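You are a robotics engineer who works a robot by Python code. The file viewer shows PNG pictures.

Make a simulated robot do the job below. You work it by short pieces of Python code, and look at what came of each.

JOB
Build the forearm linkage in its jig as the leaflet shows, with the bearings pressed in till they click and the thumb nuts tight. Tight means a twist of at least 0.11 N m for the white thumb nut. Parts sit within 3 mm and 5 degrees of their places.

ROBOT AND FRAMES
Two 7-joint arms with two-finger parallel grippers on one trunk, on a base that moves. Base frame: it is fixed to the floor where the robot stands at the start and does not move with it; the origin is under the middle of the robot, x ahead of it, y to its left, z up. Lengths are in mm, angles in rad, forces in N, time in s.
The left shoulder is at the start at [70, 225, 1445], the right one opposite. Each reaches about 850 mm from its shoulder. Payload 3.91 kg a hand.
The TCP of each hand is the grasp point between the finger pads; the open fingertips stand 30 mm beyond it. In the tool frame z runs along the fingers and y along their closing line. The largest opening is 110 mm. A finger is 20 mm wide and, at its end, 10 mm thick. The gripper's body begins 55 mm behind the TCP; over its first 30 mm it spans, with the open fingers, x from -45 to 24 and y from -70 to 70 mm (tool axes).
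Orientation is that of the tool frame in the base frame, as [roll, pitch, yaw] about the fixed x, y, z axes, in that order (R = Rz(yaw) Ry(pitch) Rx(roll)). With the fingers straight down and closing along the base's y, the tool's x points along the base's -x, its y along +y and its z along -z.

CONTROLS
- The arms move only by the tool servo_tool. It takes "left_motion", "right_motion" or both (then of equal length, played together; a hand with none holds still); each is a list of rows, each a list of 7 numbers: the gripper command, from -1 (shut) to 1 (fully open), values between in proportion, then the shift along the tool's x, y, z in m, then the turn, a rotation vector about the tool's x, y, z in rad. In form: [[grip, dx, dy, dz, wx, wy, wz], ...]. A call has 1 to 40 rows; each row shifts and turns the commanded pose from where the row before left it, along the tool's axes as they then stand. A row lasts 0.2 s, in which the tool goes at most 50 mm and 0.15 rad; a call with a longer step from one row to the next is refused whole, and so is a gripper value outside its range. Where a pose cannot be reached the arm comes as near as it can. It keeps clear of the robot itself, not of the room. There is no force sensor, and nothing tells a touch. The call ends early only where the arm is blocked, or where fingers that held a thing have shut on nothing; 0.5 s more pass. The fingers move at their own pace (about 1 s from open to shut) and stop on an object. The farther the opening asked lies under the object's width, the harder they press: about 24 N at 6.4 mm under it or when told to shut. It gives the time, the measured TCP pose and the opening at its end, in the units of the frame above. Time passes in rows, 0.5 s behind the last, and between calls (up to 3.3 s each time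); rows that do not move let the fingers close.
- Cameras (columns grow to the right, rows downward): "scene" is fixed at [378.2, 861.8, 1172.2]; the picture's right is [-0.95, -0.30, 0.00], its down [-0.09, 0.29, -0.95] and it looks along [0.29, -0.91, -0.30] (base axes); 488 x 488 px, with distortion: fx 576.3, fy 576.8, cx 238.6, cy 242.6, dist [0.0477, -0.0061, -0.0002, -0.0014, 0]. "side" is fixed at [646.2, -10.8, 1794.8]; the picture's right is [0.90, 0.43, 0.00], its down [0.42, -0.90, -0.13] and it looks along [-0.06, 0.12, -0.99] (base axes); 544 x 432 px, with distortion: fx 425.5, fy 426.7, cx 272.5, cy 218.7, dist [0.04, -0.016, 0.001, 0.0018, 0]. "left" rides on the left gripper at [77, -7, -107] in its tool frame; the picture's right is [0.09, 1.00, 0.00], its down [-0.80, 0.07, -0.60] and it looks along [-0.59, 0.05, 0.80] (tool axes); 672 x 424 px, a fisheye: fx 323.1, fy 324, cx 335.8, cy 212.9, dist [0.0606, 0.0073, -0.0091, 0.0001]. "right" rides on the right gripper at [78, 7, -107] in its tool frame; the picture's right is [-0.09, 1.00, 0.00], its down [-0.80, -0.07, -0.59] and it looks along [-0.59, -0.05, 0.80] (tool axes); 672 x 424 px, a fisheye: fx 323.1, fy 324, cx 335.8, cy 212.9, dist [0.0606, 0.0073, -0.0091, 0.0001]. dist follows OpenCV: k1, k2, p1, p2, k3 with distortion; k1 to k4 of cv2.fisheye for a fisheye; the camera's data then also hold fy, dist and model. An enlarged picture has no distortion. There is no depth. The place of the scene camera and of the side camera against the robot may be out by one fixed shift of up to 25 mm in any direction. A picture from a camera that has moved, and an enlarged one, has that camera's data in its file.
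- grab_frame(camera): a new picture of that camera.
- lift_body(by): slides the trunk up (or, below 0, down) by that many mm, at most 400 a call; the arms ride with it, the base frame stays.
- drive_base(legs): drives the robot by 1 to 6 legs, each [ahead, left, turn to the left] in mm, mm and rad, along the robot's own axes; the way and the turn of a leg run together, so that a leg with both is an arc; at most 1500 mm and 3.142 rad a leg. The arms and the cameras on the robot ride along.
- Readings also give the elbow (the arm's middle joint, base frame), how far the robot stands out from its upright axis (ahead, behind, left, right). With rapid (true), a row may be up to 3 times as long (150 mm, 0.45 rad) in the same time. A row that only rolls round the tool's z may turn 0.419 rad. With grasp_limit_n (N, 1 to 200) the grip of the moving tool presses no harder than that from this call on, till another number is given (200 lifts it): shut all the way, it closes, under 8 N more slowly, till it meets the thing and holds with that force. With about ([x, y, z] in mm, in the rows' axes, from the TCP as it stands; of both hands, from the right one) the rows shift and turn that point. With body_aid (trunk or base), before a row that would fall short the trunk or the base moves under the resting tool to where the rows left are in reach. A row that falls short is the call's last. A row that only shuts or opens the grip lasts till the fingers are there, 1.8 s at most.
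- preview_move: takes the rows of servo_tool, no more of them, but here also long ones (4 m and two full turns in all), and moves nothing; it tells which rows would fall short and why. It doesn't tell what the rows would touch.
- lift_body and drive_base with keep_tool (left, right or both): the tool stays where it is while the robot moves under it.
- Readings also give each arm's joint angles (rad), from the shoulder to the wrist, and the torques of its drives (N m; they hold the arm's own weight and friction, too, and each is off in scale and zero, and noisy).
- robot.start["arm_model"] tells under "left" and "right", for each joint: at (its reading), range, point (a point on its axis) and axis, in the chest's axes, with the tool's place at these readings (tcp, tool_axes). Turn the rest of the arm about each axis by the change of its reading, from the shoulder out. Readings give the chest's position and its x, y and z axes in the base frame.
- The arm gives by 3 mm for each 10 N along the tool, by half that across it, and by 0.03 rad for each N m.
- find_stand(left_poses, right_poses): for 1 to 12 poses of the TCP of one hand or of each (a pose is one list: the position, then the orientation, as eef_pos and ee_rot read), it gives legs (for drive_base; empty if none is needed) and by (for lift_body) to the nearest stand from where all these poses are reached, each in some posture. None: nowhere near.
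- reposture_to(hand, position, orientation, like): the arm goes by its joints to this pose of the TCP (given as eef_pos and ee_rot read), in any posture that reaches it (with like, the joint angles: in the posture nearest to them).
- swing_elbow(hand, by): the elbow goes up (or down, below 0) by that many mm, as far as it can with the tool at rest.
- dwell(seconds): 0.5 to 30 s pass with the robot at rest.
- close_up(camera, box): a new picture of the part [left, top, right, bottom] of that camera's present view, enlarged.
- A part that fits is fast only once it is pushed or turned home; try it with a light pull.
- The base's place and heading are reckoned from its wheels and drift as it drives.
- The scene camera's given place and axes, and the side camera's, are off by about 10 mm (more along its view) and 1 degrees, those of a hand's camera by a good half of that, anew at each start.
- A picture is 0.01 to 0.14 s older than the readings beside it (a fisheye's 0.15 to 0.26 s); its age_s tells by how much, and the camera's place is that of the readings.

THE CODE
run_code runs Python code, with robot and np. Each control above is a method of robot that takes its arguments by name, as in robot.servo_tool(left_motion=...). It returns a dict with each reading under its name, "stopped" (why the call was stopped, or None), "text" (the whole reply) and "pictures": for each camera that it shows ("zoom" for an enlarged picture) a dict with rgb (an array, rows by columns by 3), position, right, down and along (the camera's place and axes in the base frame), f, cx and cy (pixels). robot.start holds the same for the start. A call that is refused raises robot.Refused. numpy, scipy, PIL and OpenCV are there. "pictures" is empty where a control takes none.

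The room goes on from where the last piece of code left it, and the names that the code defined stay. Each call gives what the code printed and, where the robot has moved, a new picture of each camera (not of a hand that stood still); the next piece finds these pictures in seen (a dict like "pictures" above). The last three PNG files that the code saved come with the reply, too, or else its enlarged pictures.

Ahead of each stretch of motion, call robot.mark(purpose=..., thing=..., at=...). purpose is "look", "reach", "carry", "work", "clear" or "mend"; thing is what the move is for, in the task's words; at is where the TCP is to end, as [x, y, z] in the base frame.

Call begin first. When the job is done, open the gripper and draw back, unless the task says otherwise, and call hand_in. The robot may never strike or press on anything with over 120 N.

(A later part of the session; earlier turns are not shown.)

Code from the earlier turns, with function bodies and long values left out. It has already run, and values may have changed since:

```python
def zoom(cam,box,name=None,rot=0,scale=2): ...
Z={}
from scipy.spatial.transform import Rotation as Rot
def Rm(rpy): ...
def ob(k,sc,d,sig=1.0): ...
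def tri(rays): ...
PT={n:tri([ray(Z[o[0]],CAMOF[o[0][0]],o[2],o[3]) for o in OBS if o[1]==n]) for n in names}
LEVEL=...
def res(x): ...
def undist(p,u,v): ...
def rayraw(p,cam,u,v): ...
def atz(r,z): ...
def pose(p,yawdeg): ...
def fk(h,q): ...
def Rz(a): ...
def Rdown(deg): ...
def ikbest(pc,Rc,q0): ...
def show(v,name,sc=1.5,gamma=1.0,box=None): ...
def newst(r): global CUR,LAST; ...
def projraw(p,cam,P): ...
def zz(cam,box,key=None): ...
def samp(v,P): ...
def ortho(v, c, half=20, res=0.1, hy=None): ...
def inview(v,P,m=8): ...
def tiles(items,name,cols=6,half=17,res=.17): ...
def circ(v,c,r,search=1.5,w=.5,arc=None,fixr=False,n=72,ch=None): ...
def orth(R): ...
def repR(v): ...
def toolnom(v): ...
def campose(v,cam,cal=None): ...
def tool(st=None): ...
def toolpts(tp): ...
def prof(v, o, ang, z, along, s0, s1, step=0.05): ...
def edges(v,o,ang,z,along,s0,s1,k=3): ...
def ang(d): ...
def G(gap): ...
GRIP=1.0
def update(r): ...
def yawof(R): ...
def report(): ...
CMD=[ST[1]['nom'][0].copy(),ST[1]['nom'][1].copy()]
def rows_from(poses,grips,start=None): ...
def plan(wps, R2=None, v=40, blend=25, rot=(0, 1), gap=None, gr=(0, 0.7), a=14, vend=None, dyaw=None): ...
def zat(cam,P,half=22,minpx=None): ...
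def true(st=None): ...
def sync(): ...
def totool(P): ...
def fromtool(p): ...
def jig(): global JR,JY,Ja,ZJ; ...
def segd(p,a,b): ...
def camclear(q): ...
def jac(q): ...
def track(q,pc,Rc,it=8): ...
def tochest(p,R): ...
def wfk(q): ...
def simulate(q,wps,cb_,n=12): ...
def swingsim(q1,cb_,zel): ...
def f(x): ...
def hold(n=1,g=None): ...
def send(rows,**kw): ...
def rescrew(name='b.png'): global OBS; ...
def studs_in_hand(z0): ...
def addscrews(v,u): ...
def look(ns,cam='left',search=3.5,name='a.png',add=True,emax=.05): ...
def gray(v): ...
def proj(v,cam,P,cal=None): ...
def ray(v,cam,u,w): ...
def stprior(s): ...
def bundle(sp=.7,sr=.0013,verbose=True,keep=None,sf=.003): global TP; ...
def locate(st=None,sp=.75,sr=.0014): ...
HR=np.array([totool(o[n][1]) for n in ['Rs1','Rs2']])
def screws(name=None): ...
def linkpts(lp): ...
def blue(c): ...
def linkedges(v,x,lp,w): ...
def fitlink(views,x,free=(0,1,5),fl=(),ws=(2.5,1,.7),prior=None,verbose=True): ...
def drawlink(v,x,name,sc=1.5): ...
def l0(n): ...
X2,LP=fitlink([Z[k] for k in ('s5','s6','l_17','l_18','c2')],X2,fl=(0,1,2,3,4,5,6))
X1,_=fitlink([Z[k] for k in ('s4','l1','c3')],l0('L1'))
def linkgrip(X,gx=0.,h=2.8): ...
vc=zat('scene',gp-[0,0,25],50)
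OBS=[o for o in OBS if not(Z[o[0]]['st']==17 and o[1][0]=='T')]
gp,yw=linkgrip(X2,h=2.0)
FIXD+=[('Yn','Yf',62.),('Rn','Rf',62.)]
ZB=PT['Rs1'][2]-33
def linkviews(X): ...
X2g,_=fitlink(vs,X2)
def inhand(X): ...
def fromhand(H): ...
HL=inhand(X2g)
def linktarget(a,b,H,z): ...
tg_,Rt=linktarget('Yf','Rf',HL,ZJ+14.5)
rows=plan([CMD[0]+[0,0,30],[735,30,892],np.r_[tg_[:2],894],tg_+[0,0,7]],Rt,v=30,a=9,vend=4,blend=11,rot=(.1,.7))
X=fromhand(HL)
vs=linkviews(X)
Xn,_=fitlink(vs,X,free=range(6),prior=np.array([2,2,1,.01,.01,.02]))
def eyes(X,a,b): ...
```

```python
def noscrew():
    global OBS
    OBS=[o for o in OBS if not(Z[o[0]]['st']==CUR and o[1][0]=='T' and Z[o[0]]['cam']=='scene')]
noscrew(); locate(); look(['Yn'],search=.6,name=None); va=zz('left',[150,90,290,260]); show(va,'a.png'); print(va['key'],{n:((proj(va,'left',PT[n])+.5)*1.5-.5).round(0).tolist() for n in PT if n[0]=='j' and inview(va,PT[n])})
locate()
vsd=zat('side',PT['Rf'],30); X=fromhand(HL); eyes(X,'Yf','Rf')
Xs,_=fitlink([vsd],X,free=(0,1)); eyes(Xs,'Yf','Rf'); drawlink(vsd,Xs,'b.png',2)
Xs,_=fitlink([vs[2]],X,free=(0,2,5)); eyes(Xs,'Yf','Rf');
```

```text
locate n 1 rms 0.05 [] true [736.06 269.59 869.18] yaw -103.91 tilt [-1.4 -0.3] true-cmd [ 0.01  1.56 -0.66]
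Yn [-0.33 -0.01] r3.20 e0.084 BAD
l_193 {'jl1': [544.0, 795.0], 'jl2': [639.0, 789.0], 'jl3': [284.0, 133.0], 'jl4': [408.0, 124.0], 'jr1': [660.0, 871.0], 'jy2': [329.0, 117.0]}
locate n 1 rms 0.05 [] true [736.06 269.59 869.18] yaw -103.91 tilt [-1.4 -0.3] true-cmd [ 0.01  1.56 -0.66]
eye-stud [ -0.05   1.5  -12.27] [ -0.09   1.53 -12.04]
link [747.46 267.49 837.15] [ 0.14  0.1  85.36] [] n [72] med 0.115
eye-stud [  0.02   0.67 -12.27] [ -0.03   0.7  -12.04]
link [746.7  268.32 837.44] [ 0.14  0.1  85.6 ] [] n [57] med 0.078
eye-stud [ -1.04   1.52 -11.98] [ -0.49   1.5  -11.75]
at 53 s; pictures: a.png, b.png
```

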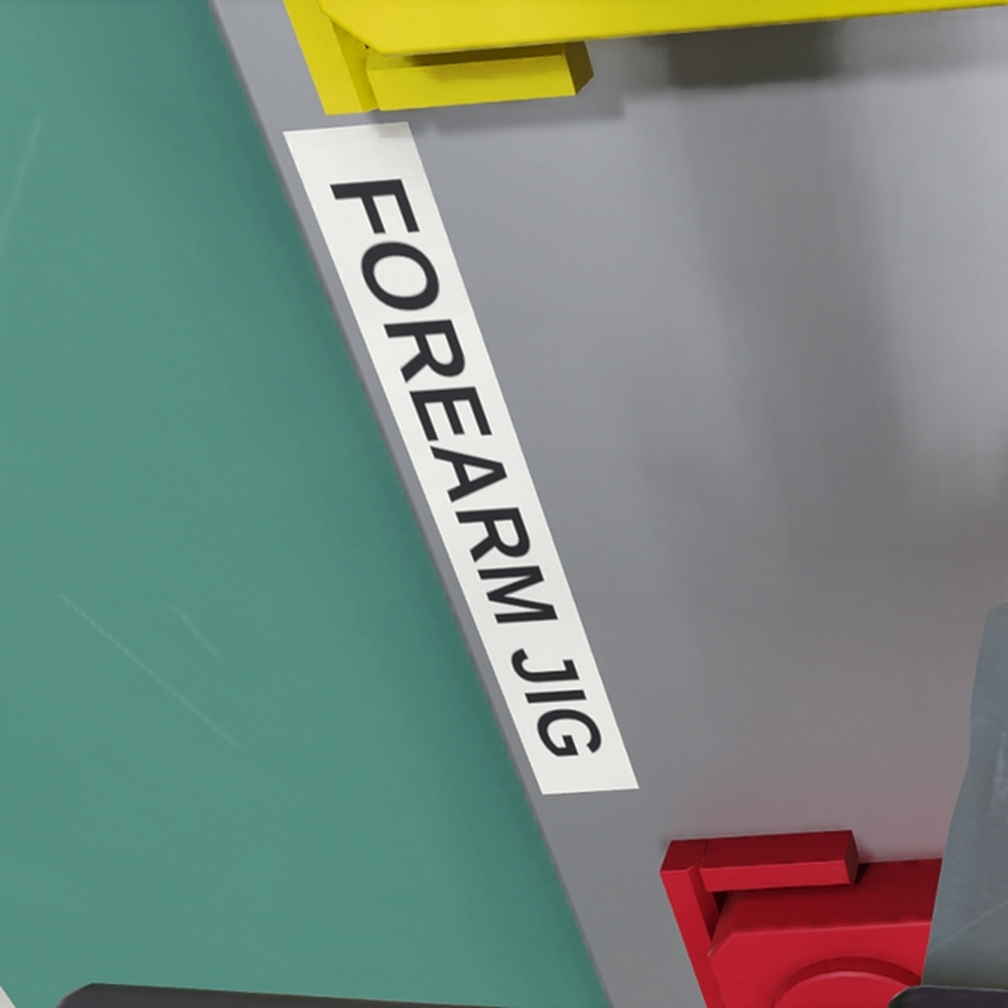

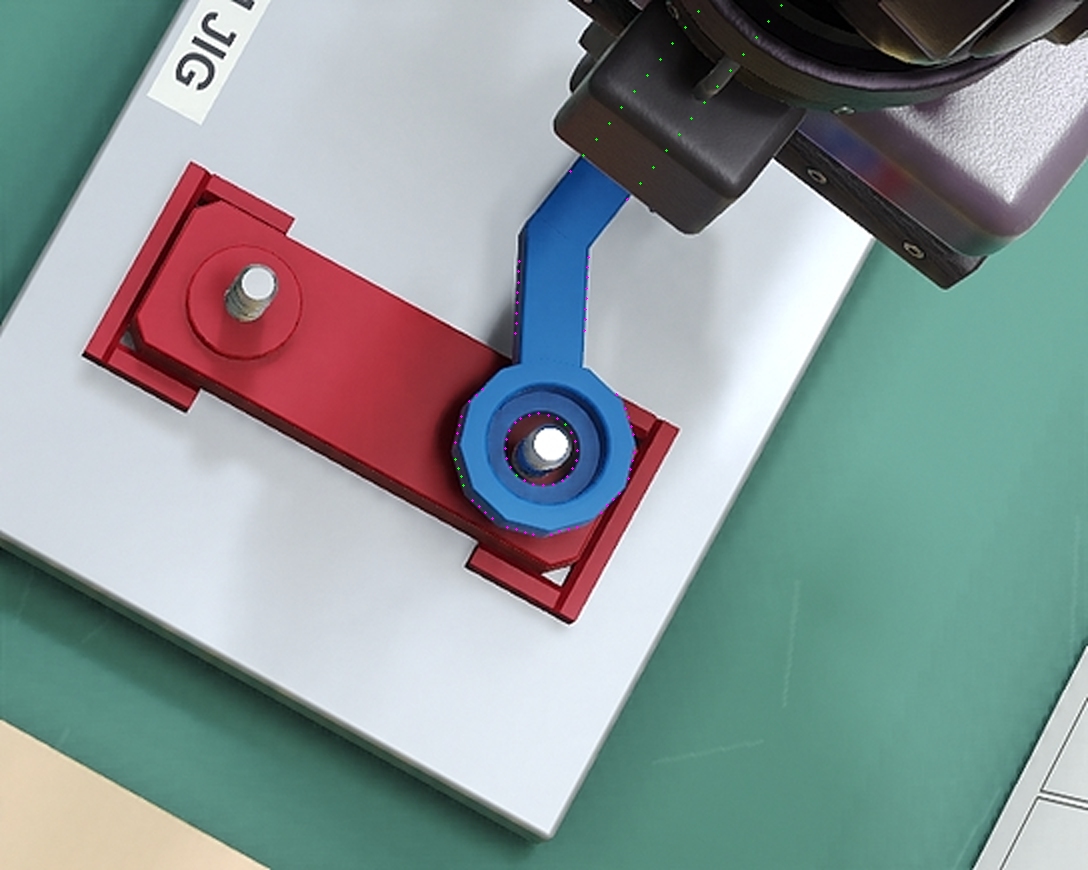

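```python
def shift(d,dyaw=0,**kw): return plan([CMD[0]+np.array(p,float) for p in np.atleast_2d(d)],Rz(np.radians(dyaw))@CMD[1],**kw)
print([v['age_s'] for v in (vs[0],vs[2],vsd)])
send(shift([[.3,-1.1,-3],[.3,-1.1,-6.7]],v=2.5,a=3)+hold(3))
def checklink(a,b,H):
    look([a],name=None); locate(); X=fromhand(H); vs=linkviews(X); vsd=zat('side',PT[b],30); print([v['age_s'] for v in (vs[0],vs[2],vsd)])
    Xl,_=fitlink(vs[:2],X); eyes(Xl,a,b)
    Xc,_=fitlink([vs[2]],Xl,free=(0,2,5)); eyes(Xc,a,b)
    Xs,_=fitlink([vsd],Xl,free=(0,1)); eyes(Xs,a,b)
    drawlink(vs[0],Xl,'a.png',1); drawlink(vsd,Xs,'b.png',1.5); drawlink(vs[2],Xc,'c.png',2)
checklink('Yf','Rf',HL)
```

```text
[0.234, 0.031, 0.044]
st20 t=54.5 stop=None nom [736.47 268.   863.96] yaw -103.80 tilt [-0.5 -0.7] nom-cmd [0.12 1.08 0.82] read-nom [-0.8  0.4 -0.5] gap 10.9 
   q [ 0.503  1.182 -1.127  1.274 -0.911 -0.164  0.147] tau [ 8.97 10.44  5.27  2.55 -0.21  0.08  0.06] chest z 1413.3
Yf [ 0.03 -0.38] r3.01 e0.014
locate n 1 rms 0.02 [] true [735.9  267.95 863.8 ] yaw -103.90 tilt [-0.3 -0.8] true-cmd [-0.45  1.03  0.65]
[0.232, 0.028, 0.042]
link [747.32 266.65 831.78] [ 0.07  0.12 85.36] [] n [66, 42] med 0.150
eye-stud [ -0.13  -0.18 -17.67] [ -0.16  -0.14 -17.38]
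link [747.28 266.65 831.42] [ 0.07  0.12 85.4 ] [] n [56] med 0.043
eye-stud [ -0.21  -0.17 -18.03] [ -0.16  -0.15 -17.75]
link [747.47 266.64 831.78] [ 0.07  0.12 85.36] [] n [70] med 0.084
eye-stud [  0.03  -0.18 -17.67] [ -0.01  -0.15 -17.38]
at 55 s; pictures: scene, left, side, a.png, b.png, c.png
```

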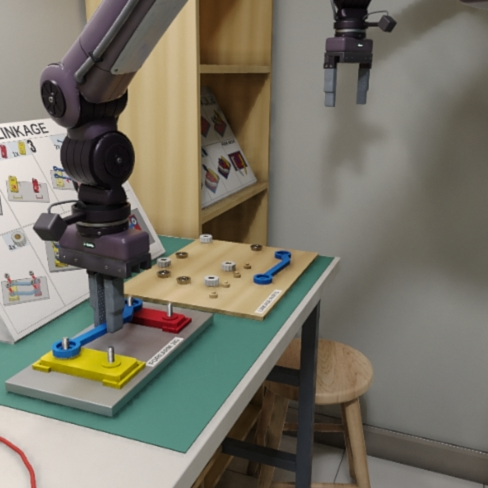

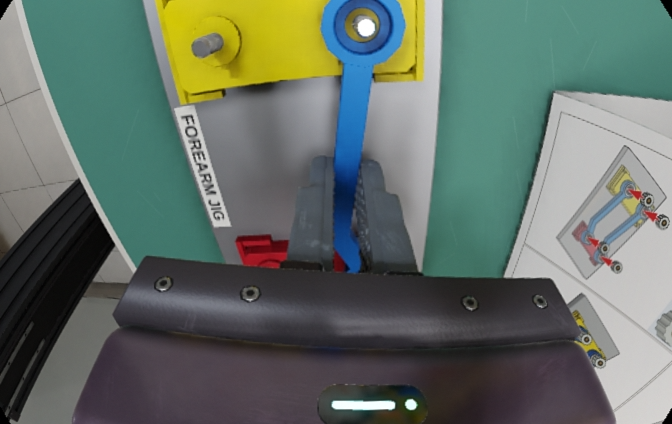

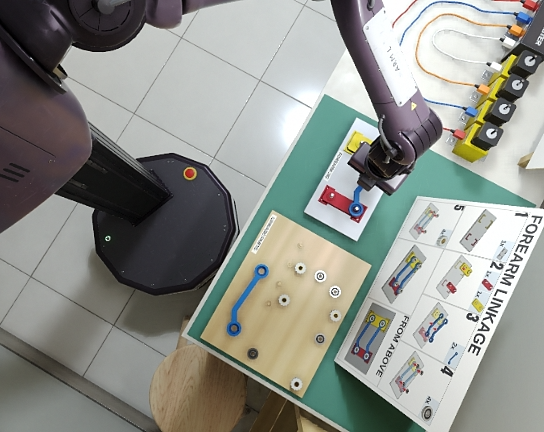

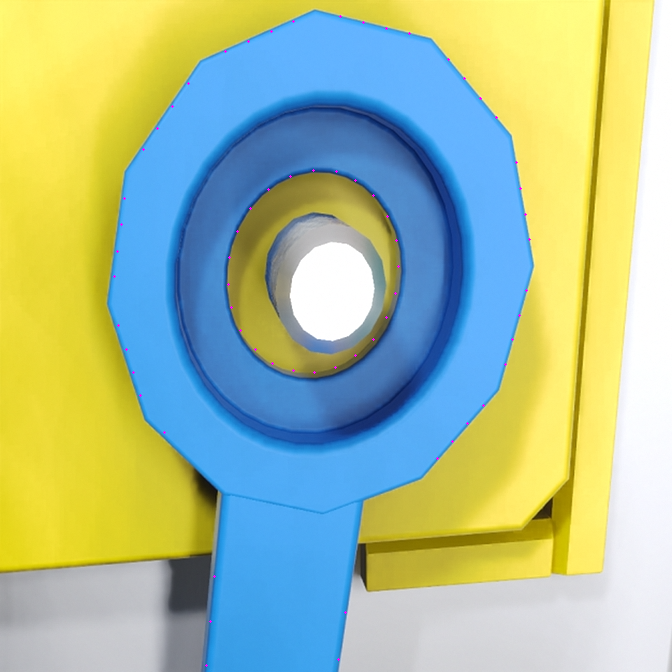

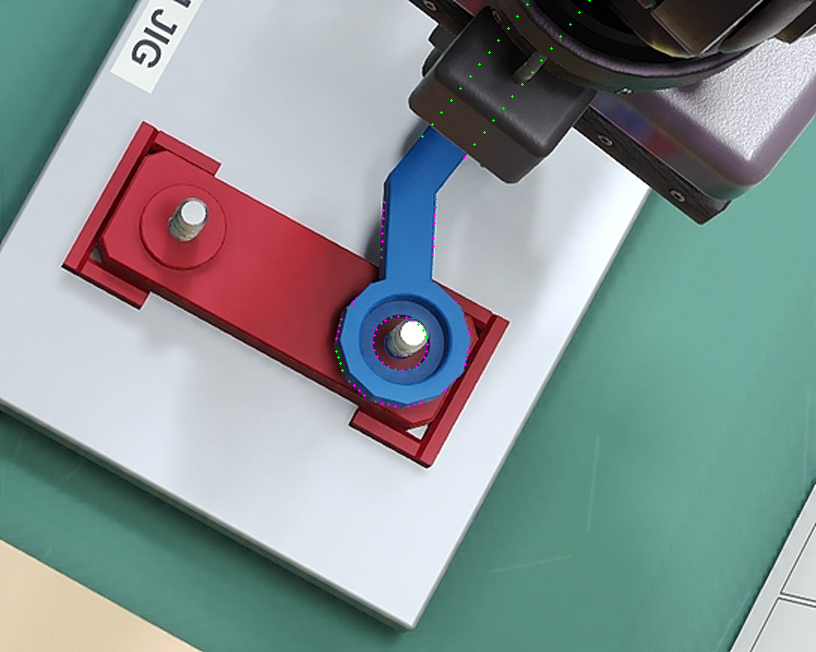

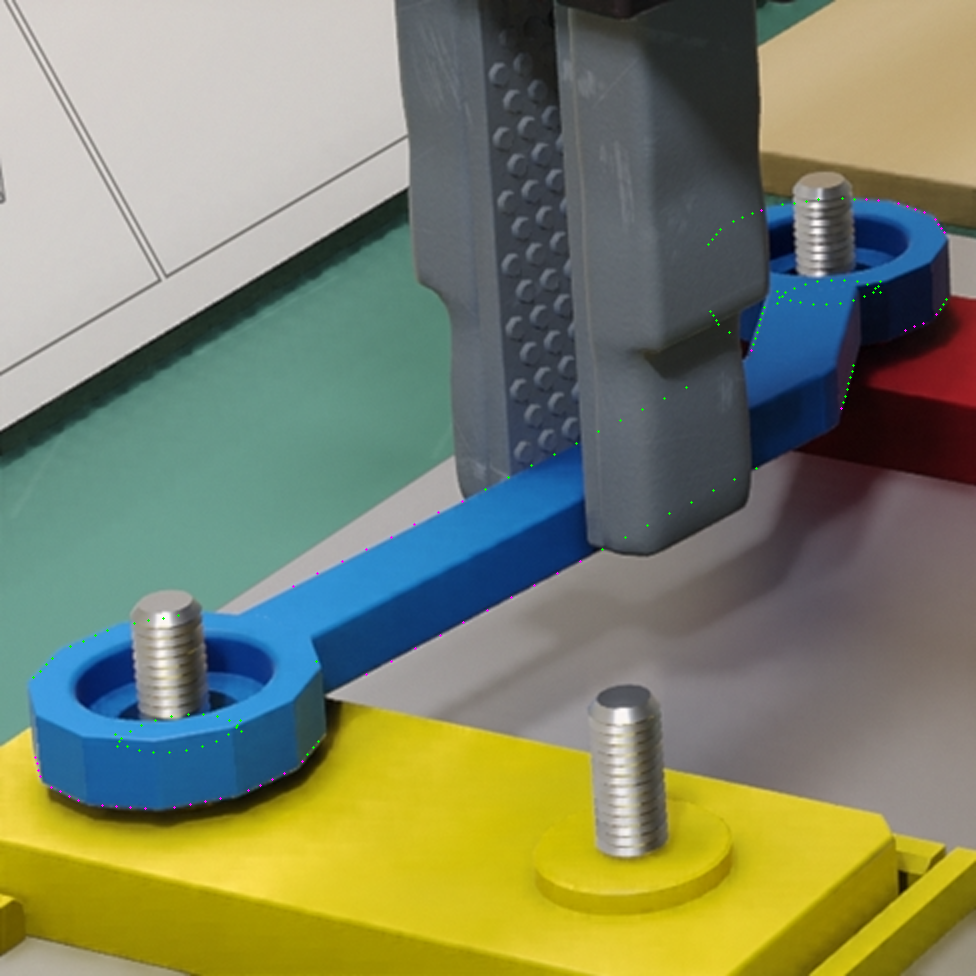

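```python
sync()
send(shift([.1,.15,-.9])+hold(1),quiet=True)
robot.mark(purpose='clear',thing='blue link',at=(CMD[0]+[0,0,30]).tolist())
send(hold(1,G(26)),quiet=True)
X1[2]=ZB; X1,_=fitlink([Z[k] for k in ('s4','c3')],X1); gp,yw=linkgrip(X1,h=2.8)
robot.mark(purpose='reach',thing='blue link',at=gp.tolist())
rows=plan([CMD[0]+[0,0,34],np.r_[gp[:2],876],gp],Rdown(yw),v=36,a=8,vend=6,blend=18,rot=(.11,.8)); print(len(rows))
send(rows+hold(2));
look(['N2','B4','P3','P4','B3'],name=None); locate()
def placed(a,b,name='b.png'):
    X=np.r_[(PT[a]+PT[b])[:2]/2,ZJ+14.4,0,0,np.radians(ang(PT[a]-PT[b]))]
    vs=[zat('side',PT[a],30),zat('side',PT[b],30),zat('scene',[PT[a]-[0,0,12],PT[b]-[0,0,12]],22)]
    X,_=fitlink(vs,X,free=(0,1,2,5)); eyes(X,a,b); drawlink(vs[2],X,name,2); return X
XF=placed('Yf','Rf')
```

```text
true [735.9  267.95 863.8 ] yaw -103.90 tilt [-0.3 -0.8] true-cmd [-0.45  1.03  0.65]
link [606.51 -88.86 810.39] [ 0.    0.   89.23] [] n [156, 77] med 0.042
18
st23 t=60.6 stop=None nom [597.16 -87.87 840.81] yaw -99.80 tilt [6.2 3.3] nom-cmd [ 2.03  0.85 -2.37] read-nom [ 0.4 -0.2 -0.4] gap 26.0 
   q [ 0.625  0.464 -1.253  1.337 -1.11  -0.738  0.822] tau [12.6   0.19  4.84  6.92  0.07  0.01  0.04] chest z 1414.7
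N2 [0.91 1.34] r5.72 e0.016; B4 [-3.04 -2.88] r9.31 e0.143 BAD; P3 [-3.25 -1.43] r2.67 e0.095 BAD; P4 [1.09 1.36] r2.60 e0.010; B3 [0.85 1.39] r9.23 e0.008
locate n 3 rms 0.69 [] true [595.56 -89.5  841.3 ] yaw -99.84 tilt [5.3 3.3] true-cmd [ 0.43 -0.78 -1.89]
link [747.59 266.85 831.39] [ 0.    0.   85.48] [] n [68, 83, 73] med 0.090
eye-stud [ -0.01   0.04 -17.9 ] [  0.25   0.05 -17.92]
at 61 s; pictures: scene, left, side, b.png
```

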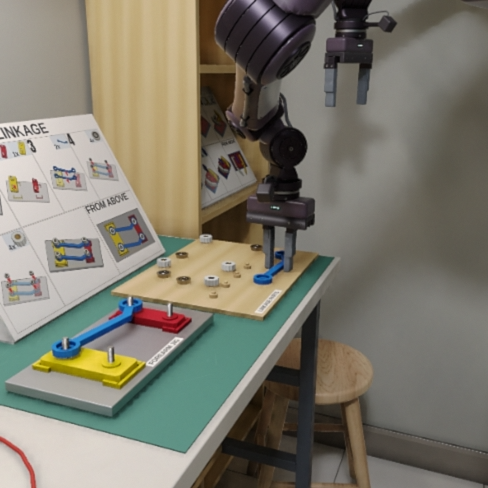

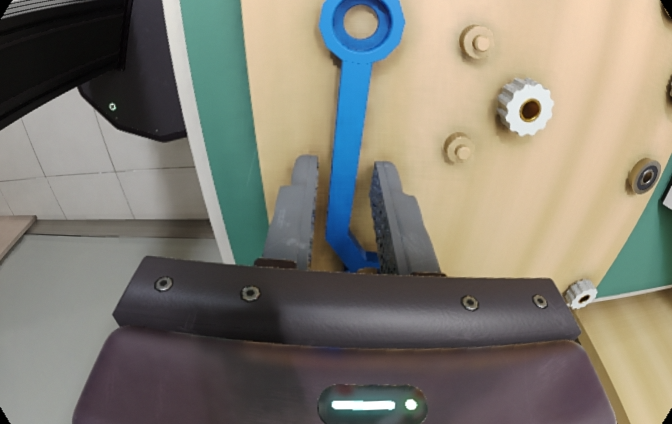

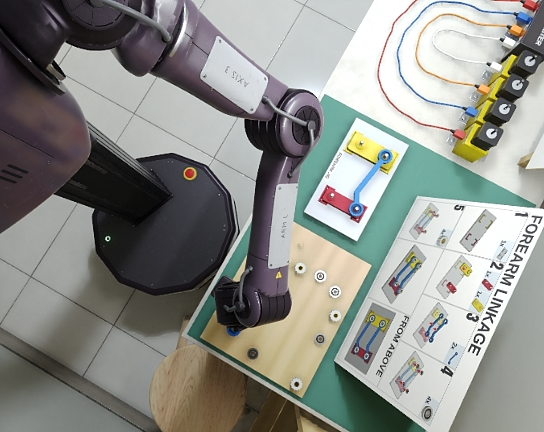

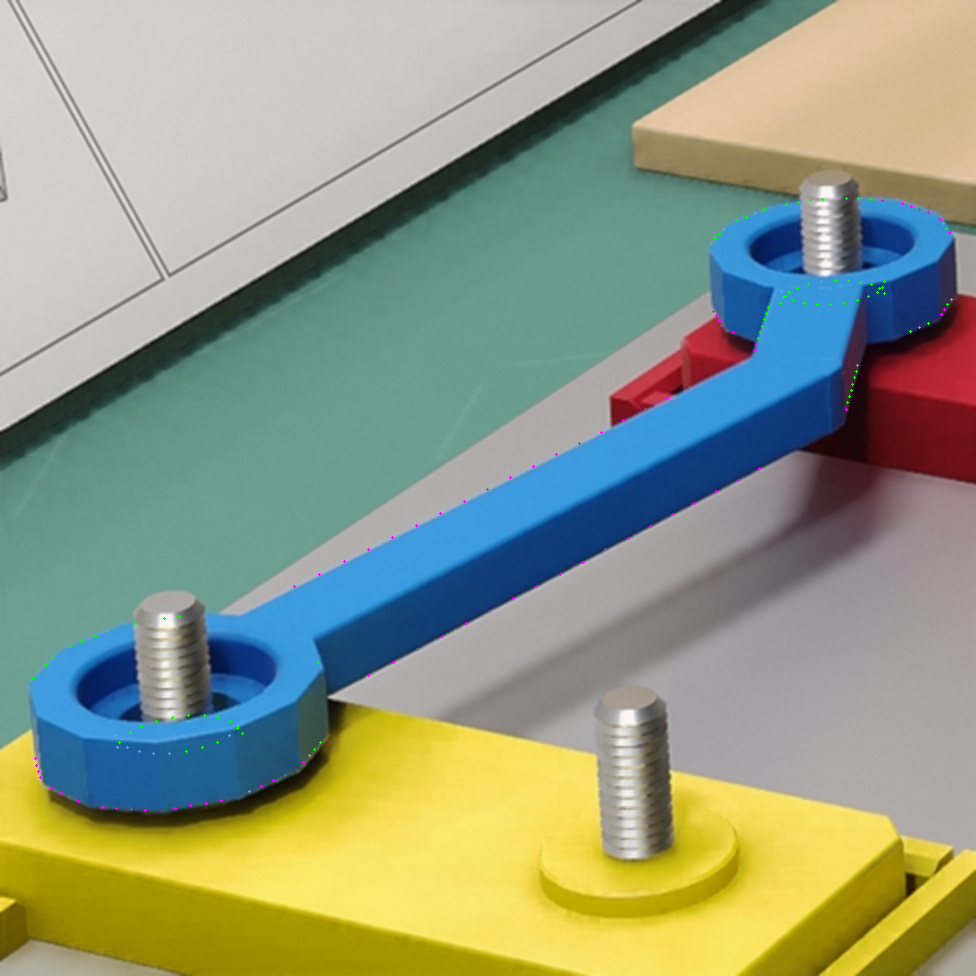

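```python
sync(); gp,yw=linkgrip(X1,h=1.8)
robot.mark(purpose='reach',thing='blue link',at=gp.tolist())
send(plan([gp],Rdown(yw),v=3,a=6)+hold(1,-1)+hold(2))
look(['N2','B3','P4','N4'],name=None); locate(); rescrew()
vs=linkviews(X1); X1g,_=fitlink(vs,X1); HL1=inhand(X1g); print(HL1); drawlink(vs[2],X1g,'c.png',1.5)
```

```text
true [595.56 -89.5  841.3 ] yaw -99.84 tilt [5.3 3.3] true-cmd [ 0.43 -0.78 -1.89]
st24 t=61.9 stop=None nom [596.46 -87.77 841.05] yaw -99.72 tilt [-5.   2.4] nom-cmd [ 1.33  0.94 -1.14] read-nom [ 0.8 -0.4 -0.3] gap 11.0 
   q [ 0.625  0.463 -1.25   1.333 -1.115 -0.728  0.82 ] tau [13.05 -0.22  5.31  6.3  -0.11 -0.01  0.02] chest z 1414.7
N2 [-0.36  0.16] r5.72 e0.015; B3 [-0.62  0.54] r9.21 e0.014; P4 [-0.18  0.09] r2.61 e0.013; N4 [-0.77  0.9 ] r5.66 e0.024
locate n 4 rms 1.21 [] true [596.28 -88.25 841.08] yaw -99.82 tilt [-3.7  0.4] true-cmd [ 1.15  0.46 -1.1 ]
[[-0.2, -0.2, 81.9], [-0.4, -0.2, 85.9], [-0.2, -0.4, 81.1], [-0.4, -0.2, 85.3]]
locate n 8 rms 0.92 [] true [596.29 -88.24 841.14] yaw -99.82 tilt [-4.1  0.3] true-cmd [ 1.16  0.48 -1.04]
link [607.62 -89.08 810.39] [ 0.    0.   89.28] [] n [64, 38, 32] med 0.112
(array([ 1.109, 11.433, 30.71 ]), array([[ 0.987, -0.158, -0.   ],
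       [-0.158, -0.987, -0.004],
       [ 0.   ,  0.004, -1.   ]]))
at 62 s; pictures: scene, left, side, c.png
```

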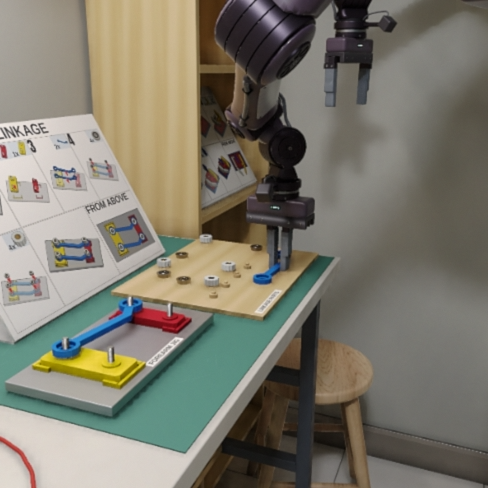

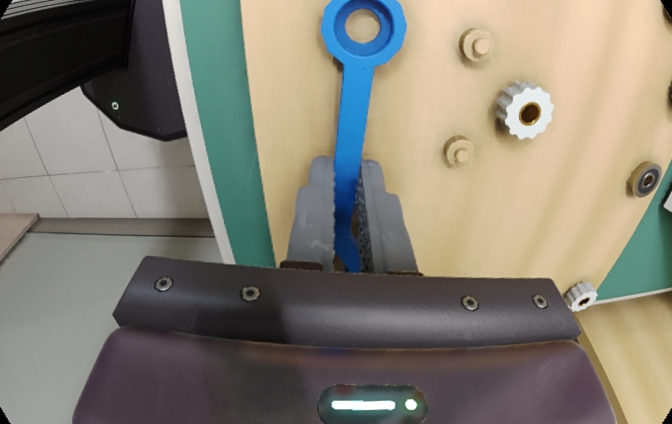

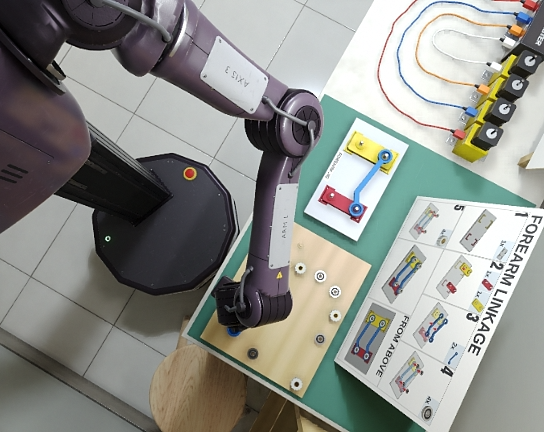

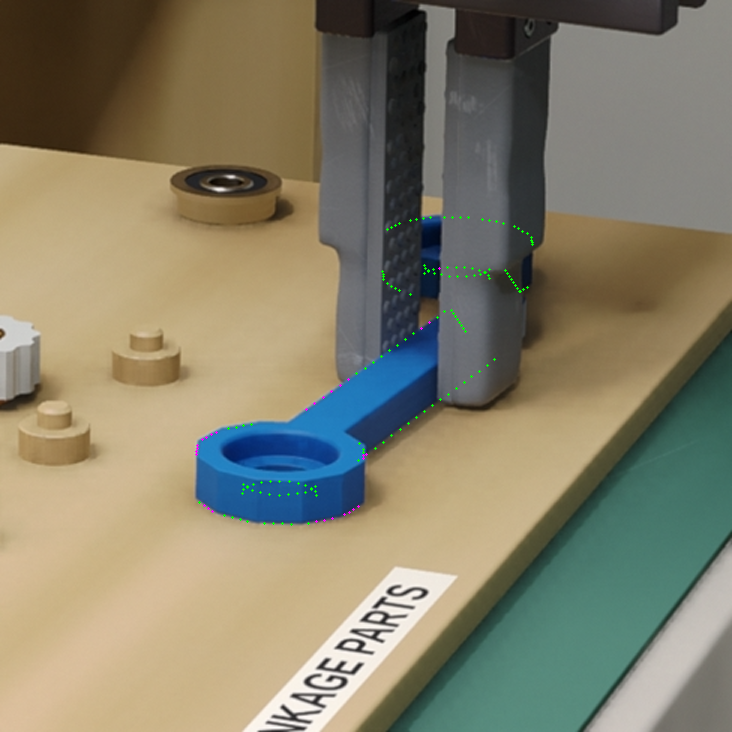

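```python
def sprof(t,T,ramp):
    ramp=min(ramp,T/2); x=np.linspace(0,T,400); w=np.clip(np.minimum(x,T-x)/ramp,0,1); w=.5-.5*np.cos(np.pi*w); c=np.cumsum(w); return np.interp(t,x,(c-c[0])/(c[-1]-c[0]))
def fly(tgt,R2,ztop,z0s,z1s,v=40,gap=None,dyaw=None,Td=None,tg=None):
    # rise, travel and sink overlap; travel runs only above z0s (start) and z1s (end)
    p0,R1=CMD; tgt=np.array(tgt,float); R2=R1 if R2 is None else R2
    if dyaw is None: dyaw=(yawof(R2)-yawof(R1)+180)%360-180
    dy=np.radians(dyaw); rest=Rot.from_matrix(R2@(Rz(dy)@R1).T).as_rotvec(); D=np.linalg.norm((tgt-p0)[:2])
    Tu=3+abs(ztop-p0[2])/16; Td=Td or 3.5+abs(ztop-tgt[2])/10; Tx=max(D/v+5,abs(dy)/.14+3,4) if D>60 else max(3+D/15,abs(dy)/.14+3)
    tt=np.linspace(0,1,200); su=sprof(tt,1,.5)
    ts=max(0,Tu*np.interp(z0s,p0[2]+(ztop-p0[2])*su+tt*1e-6,tt)-.6) if z0s>p0[2] else 0
    td=ts+Tx-.6-(Td*np.interp(-z1s,-(ztop+(tgt[2]-ztop)*su)+tt*1e-6,tt) if z1s>tgt[2] else Td-.6)
    T=max(td+Td,ts+Tx,Tu); n=int(np.ceil(T)); t=np.arange(1,n+1)*T/n
    sx=sprof(t-ts,Tx,5); sr=sprof(t-ts,Tx,3); z=p0[2]+(ztop-p0[2])*sprof(t,Tu,9)+(tgt[2]-ztop)*sprof(t-td,Td,9)
    poses=[(np.r_[p0[:2]+(tgt-p0)[:2]*a,h],Rot.from_rotvec(rest*b).as_matrix()@Rz(dy*b)@R1) for a,b,h in zip(sx,sr,z)]
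    return rows_from(poses,[GRIP if gap is None or x<(ts+2 if tg is None else tg) else G(gap) for x in t])
sync(); tg_,Rt=linktarget('Yn','Rn',HL1,ZJ+15); print(tg_,yawof(Rt))
robot.mark(purpose='carry',thing='blue link',at=tg_.tolist())
rows=fly(tg_+[0,0,5],Rt,893,852,884,v=36); print(len(rows))
send(rows+hold(3)); checklink('Yn','Rn',HL1)
```

```text
true [596.29 -88.24 841.14] yaw -99.82 tilt [-4.1  0.3] true-cmd [ 1.16  0.48 -1.04]
[674.398 273.106 862.097] -103.72147997150249
20
st25 t=67.2 stop=None nom [675.73 272.75 866.49] yaw -103.93 tilt [-2.   0.4] nom-cmd [ 1.33 -0.36 -0.6 ] read-nom [ 0.5  0.7 -1. ] gap 11.0 
   q [ 0.34   1.318 -1.121  1.518 -0.791 -0.201  0.246] tau [ 8.14 11.81  5.49  2.9  -0.2  -0.09  0.07] chest z 1414.6
Yn [-0.26 -1.55] r3.00 e0.014
locate n 1 rms 0.04 [] true [675.49 273.83 865.97] yaw -104.02 tilt [-1.8 -1.1] true-cmd [ 1.09  0.72 -1.13]
[0.244, 0.041, 0.021]
link [686.74 272.16 835.24] [-0.14  0.08 85.09] [] n [64, 41] med 0.138
eye-stud [  1.44   0.58 -14.19] [  0.76   0.76 -13.97]
link [685.67 272.16 836.25] [-0.14  0.08 85.24] [] n [76] med 0.073
eye-stud [  0.19   0.59 -13.17] [ -0.13   0.74 -12.96]
link [686.59 271.3  835.24] [-0.14  0.08 85.09] [] n [74] med 0.088
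eye-stud [  1.29  -0.28 -14.19] [  0.61  -0.1  -13.97]
at 67 s; pictures: scene, left, side, a.png, b.png, c.png
```

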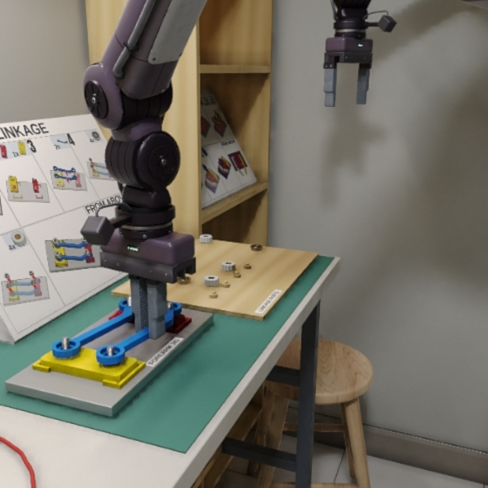

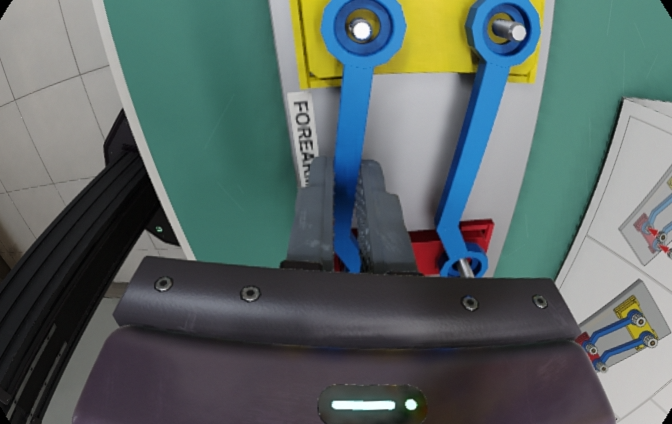

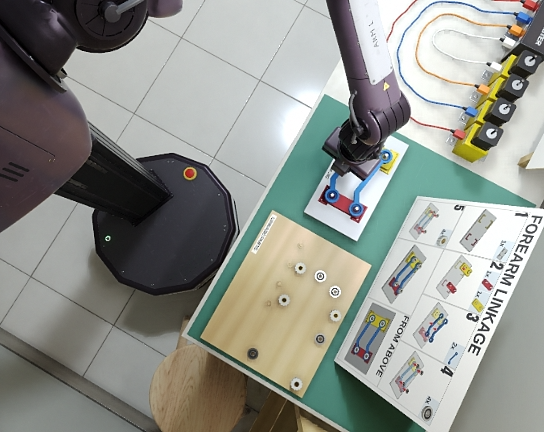

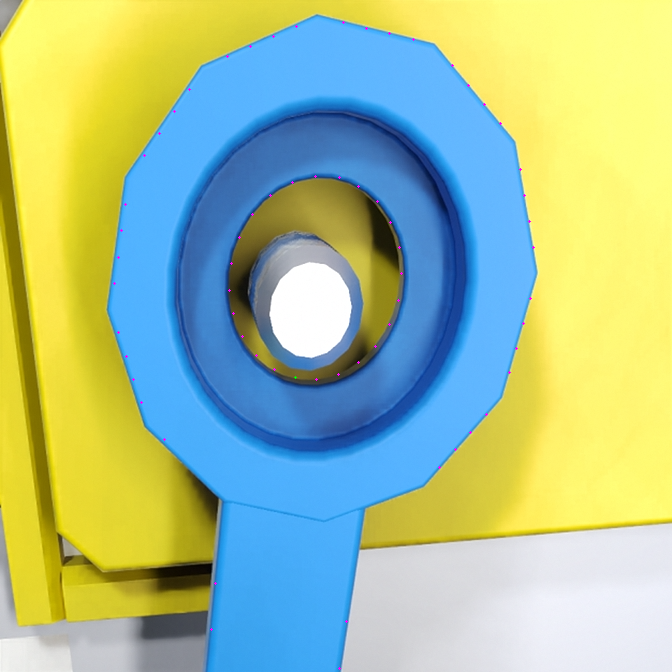

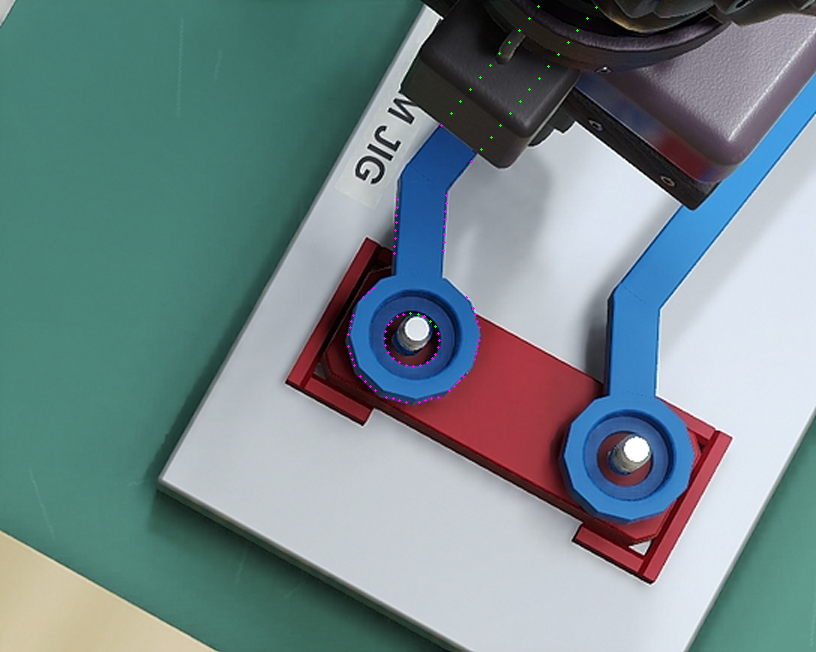

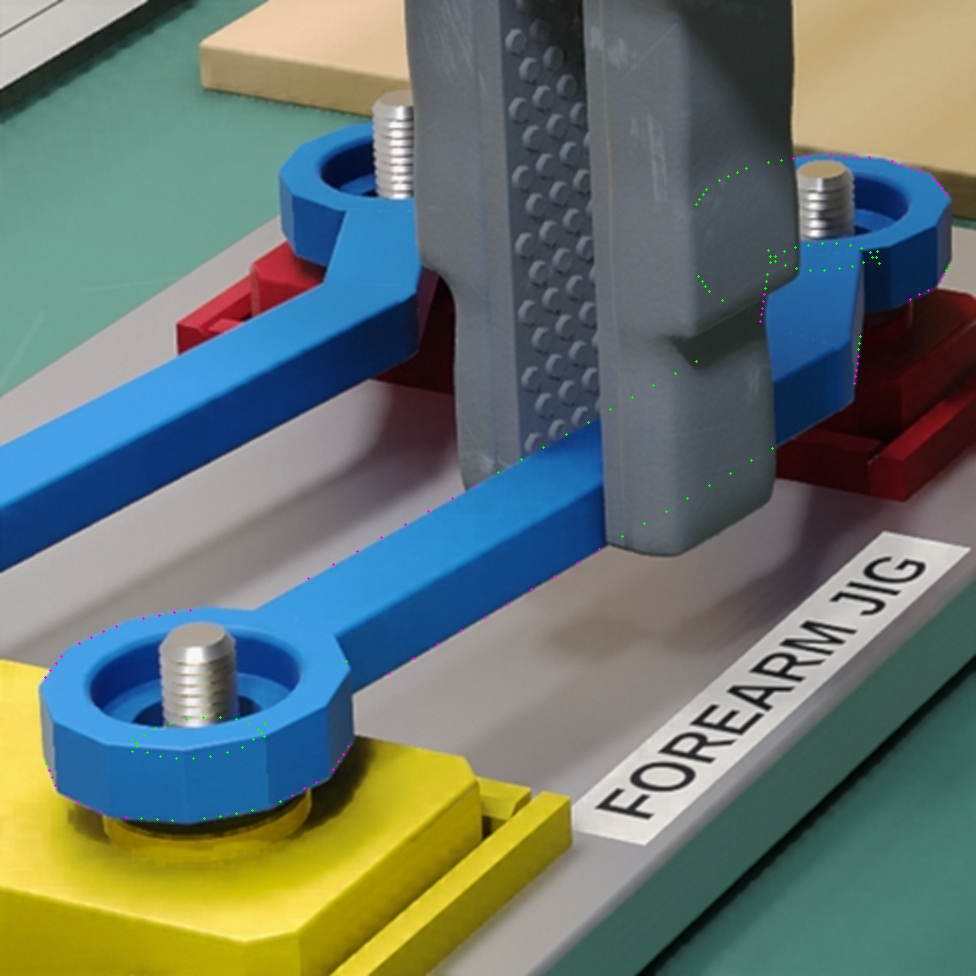

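```python
def checklink(a,b,H,more=()):
    look([a]+list(more),name=None); locate(); X=fromhand(H); vs=linkviews(X); vsd=zat('side',PT[b],30); print([v['age_s'] for v in (vs[0],vs[2],vsd)])
    Xl,_=fitlink(vs[:2],X,verbose=False); eyes(Xl,a,b)
    Xc,_=fitlink([vs[2],vsd],Xl,free=(0,1,2,5),verbose=False); eyes(Xc,a,b)
    drawlink(vs[2],Xc,'c.png',1.5); return Xl,Xc
checklink('Yn','Rn',HL1,['Yf'])
def wait(s=1.): r=robot.dwell(seconds=s); update(r)
wait(1.); Xl,Xc=checklink('Yn','Rn',HL1,['Yf'])
```

```text
Yn [ 0. -0.] r2.99 e0.015; Yf [-0.13  0.03] r2.99 e0.018
locate n 3 rms 0.05 [] true [675.46 273.86 866.22] yaw -104.04 tilt [-1.7 -1. ] true-cmd [ 1.06  0.75 -0.88]
[0.244, 0.041, 0.021]
eye-stud [  1.42   0.6  -13.93] [  0.71   0.78 -13.72]
eye-stud [  0.8   -0.39 -13.75] [  0.55  -0.24 -13.54]
Yn [ 0.2  -0.46] r3.01 e0.014; Yf [ 0.49 -0.4 ] r3.01 e0.017
locate n 2 rms 0.03 [] true [675.12 272.64 866.07] yaw -104.03 tilt [-1.8 -1.2] true-cmd [ 0.72 -0.46 -1.03]
[0.243, 0.04, 0.019]
eye-stud [  1.06  -0.61 -14.09] [  0.41  -0.43 -13.86]
eye-stud [  0.8   -0.44 -13.67] [  0.61  -0.3  -13.44]
at 68 s; pictures: scene, side, c.png
```

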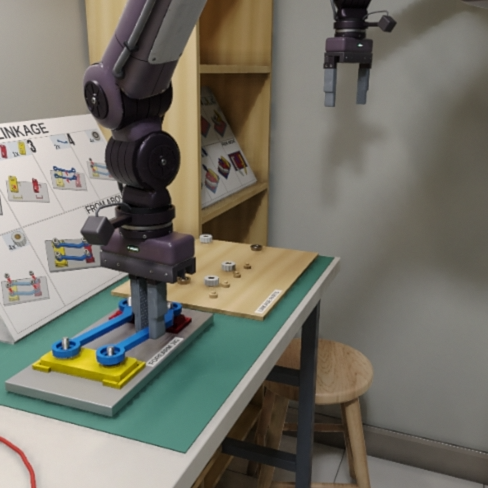

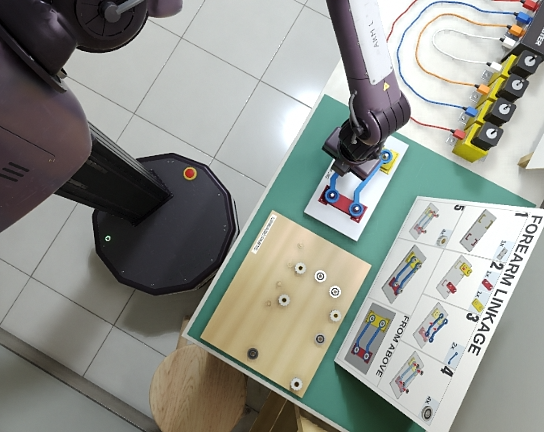

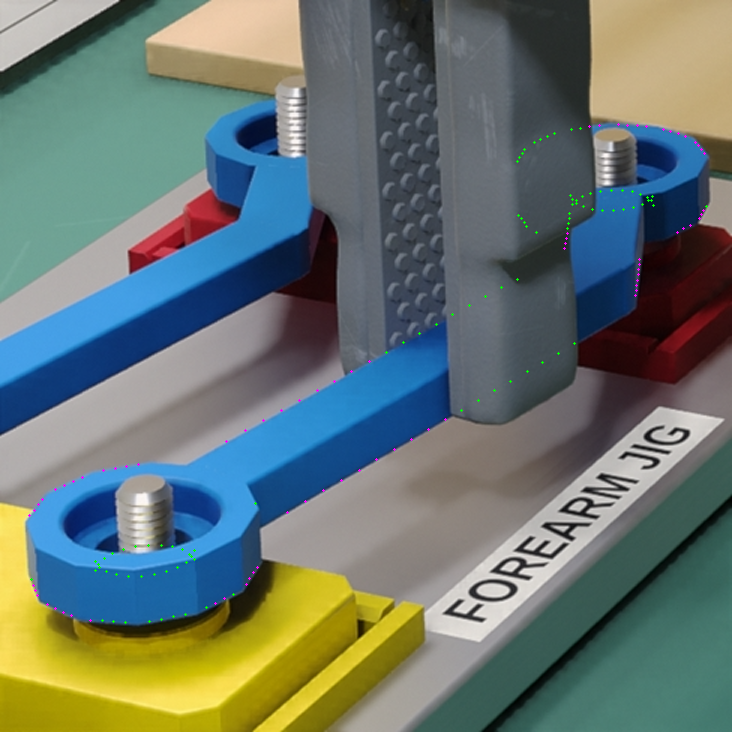

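```python
send(shift([[-.72,.43,-2],[-.72,.43,-4.3]],dyaw=.14,v=2,a=3)); wait(.5); Xl,Xc=checklink('Yn','Rn',HL1,['Yf'])
```

```text
st27 t=69.3 stop=None nom [673.69 273.42 861.99] yaw -103.46 tilt [-4.6 -1.8] nom-cmd [ 0.01 -0.11 -0.81] read-nom [-0.1  0.4 -0.5] gap 11.0 
   q [ 0.337  1.311 -1.121  1.51  -0.785 -0.199  0.25 ] tau [ 7.95 11.51  5.39  2.59  0.   -0.1  -0.01] chest z 1414.6
Yn [-0.82 -0.01] r2.99 e0.014; Yf [-1.08  0.08] r2.99 e0.018
locate n 2 rms 0.09 [] true [674.1  273.06 862.37] yaw -103.53 tilt [-4.2 -2.1] true-cmd [ 0.42 -0.48 -0.43]
[0.234, 0.03, 0.044]
eye-stud [ -0.64  -0.06 -17.89] [ -0.06   0.01 -17.51]
eye-stud [ -0.71   0.15 -17.67] [  0.17   0.21 -17.28]
at 70 s; pictures: scene, left, side, c.png
```

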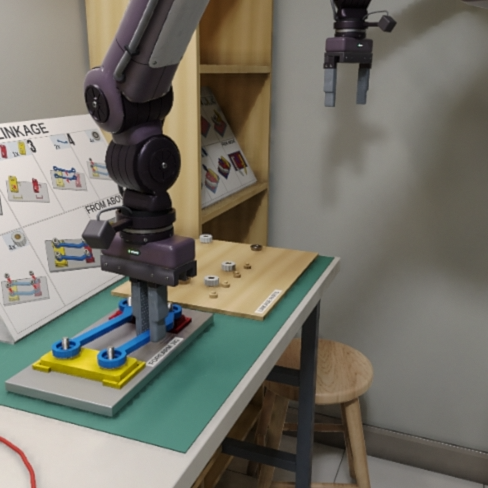

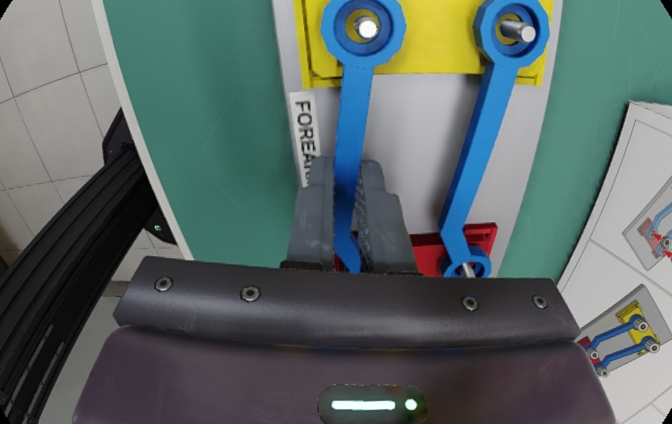

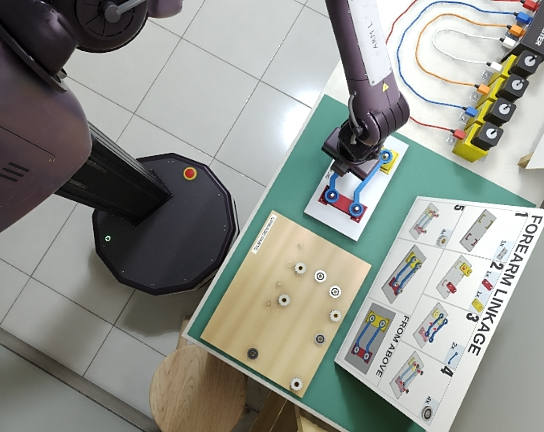

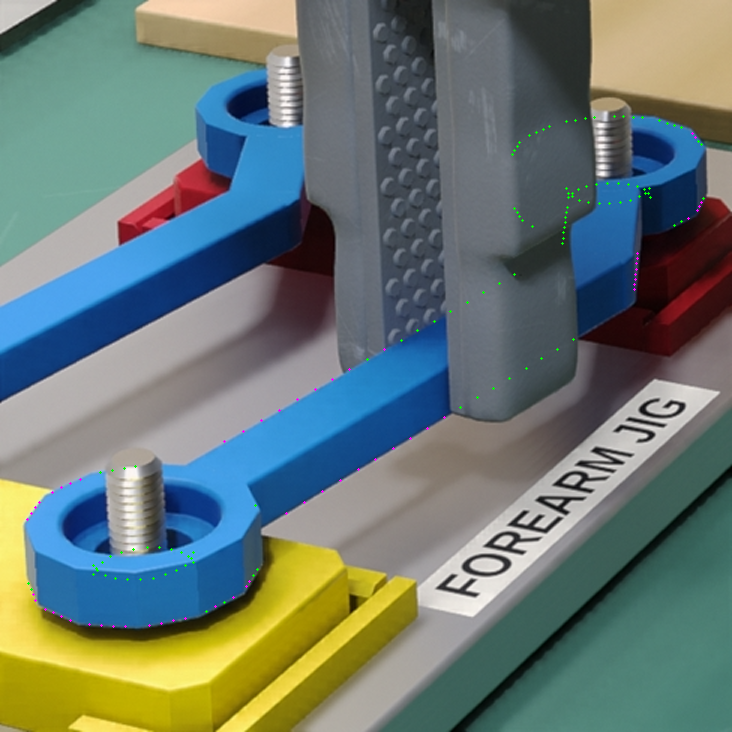

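```python
send(shift([.3,-.08,-.2],dyaw=-.1)); wait(.5); Xl,Xc=checklink('Yn','Rn',HL1,['Yf'])
```

```text
st29 t=70.0 stop=None nom [673.82 273.43 861.78] yaw -103.46 tilt [-4.2 -1.7] nom-cmd [-0.15 -0.02 -0.82] read-nom [-0.   0.4 -0.5] gap 11.0 
   q [ 0.337  1.309 -1.122  1.508 -0.785 -0.199  0.25 ] tau [ 7.92 12.14  5.65  2.84 -0.08 -0.02  0.05] chest z 1414.6
Yn [-0.8  -0.05] r2.99 e0.013; Yf [-1.08  0.04] r2.99 e0.020
locate n 2 rms 0.09 [] true [674.08 273.11 862.39] yaw -103.53 tilt [-4.2 -2.1] true-cmd [ 0.11 -0.34 -0.21]
[0.249, 0.046, 0.026]
eye-stud [ -0.66  -0.02 -17.87] [ -0.08   0.06 -17.48]
eye-stud [ -0.73   0.19 -17.65] [  0.16   0.25 -17.26]
at 71 s; pictures: scene, side, c.png
```

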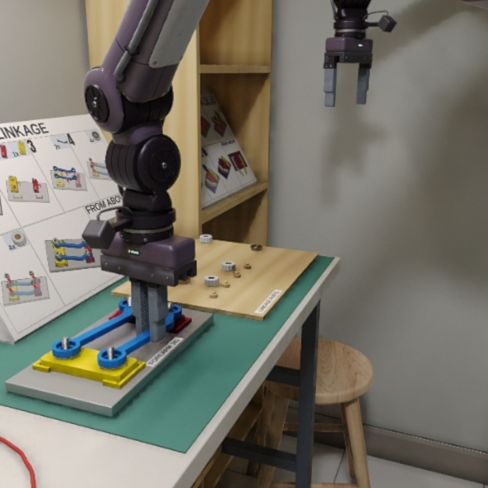

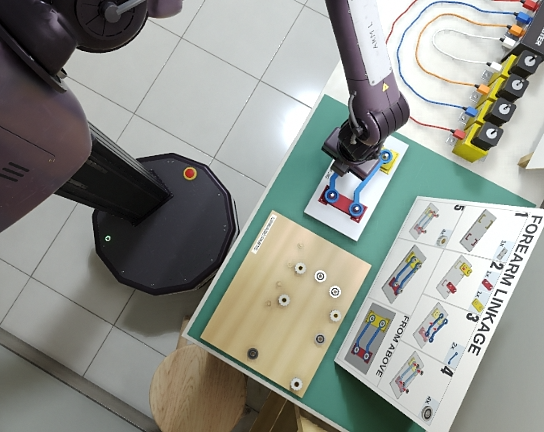

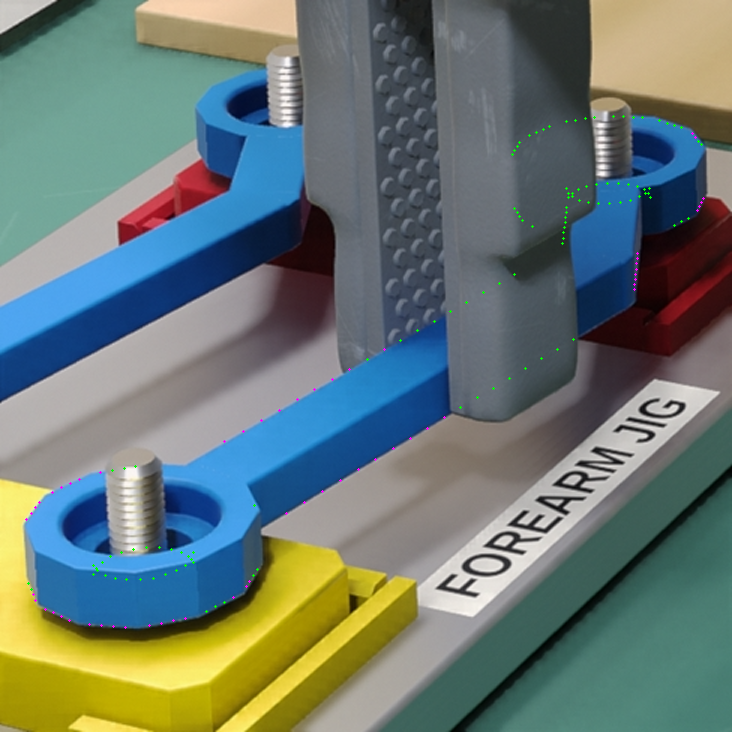

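```python
send(shift([.2,-.05,.15],dyaw=-.15)); wait(.5); Xl,Xc=checklink('Yn','Rn',HL1,['Yf'])
```

```text
st31 t=70.9 stop=None nom [674.66 273.22 862.28] yaw -103.97 tilt [-5.9 -2.8] nom-cmd [ 0.48 -0.19 -0.46] read-nom [ 0.3  0.1 -0.2] gap 11.0 
   q [ 0.339  1.309 -1.122  1.504 -0.787 -0.197  0.239] tau [ 8.2  11.65  5.41  2.39 -0.2   0.05  0.02] chest z 1414.6
Yn [-0.33 -0.51] r3.00 e0.014; Yf [-0.37 -0.47] r3.00 e0.018
locate n 2 rms 0.05 [] true [674.45 273.2  862.37] yaw -104.03 tilt [-6.4 -3. ] true-cmd [ 0.27 -0.21 -0.38]
[0.231, 0.028, 0.041]
eye-stud [  0.23  -0.11 -18.  ] [ -0.37   0.06 -17.45]
eye-stud [  0.16   0.02 -17.86] [ -0.17   0.17 -17.31]
at 71 s; pictures: scene, side, c.png
```

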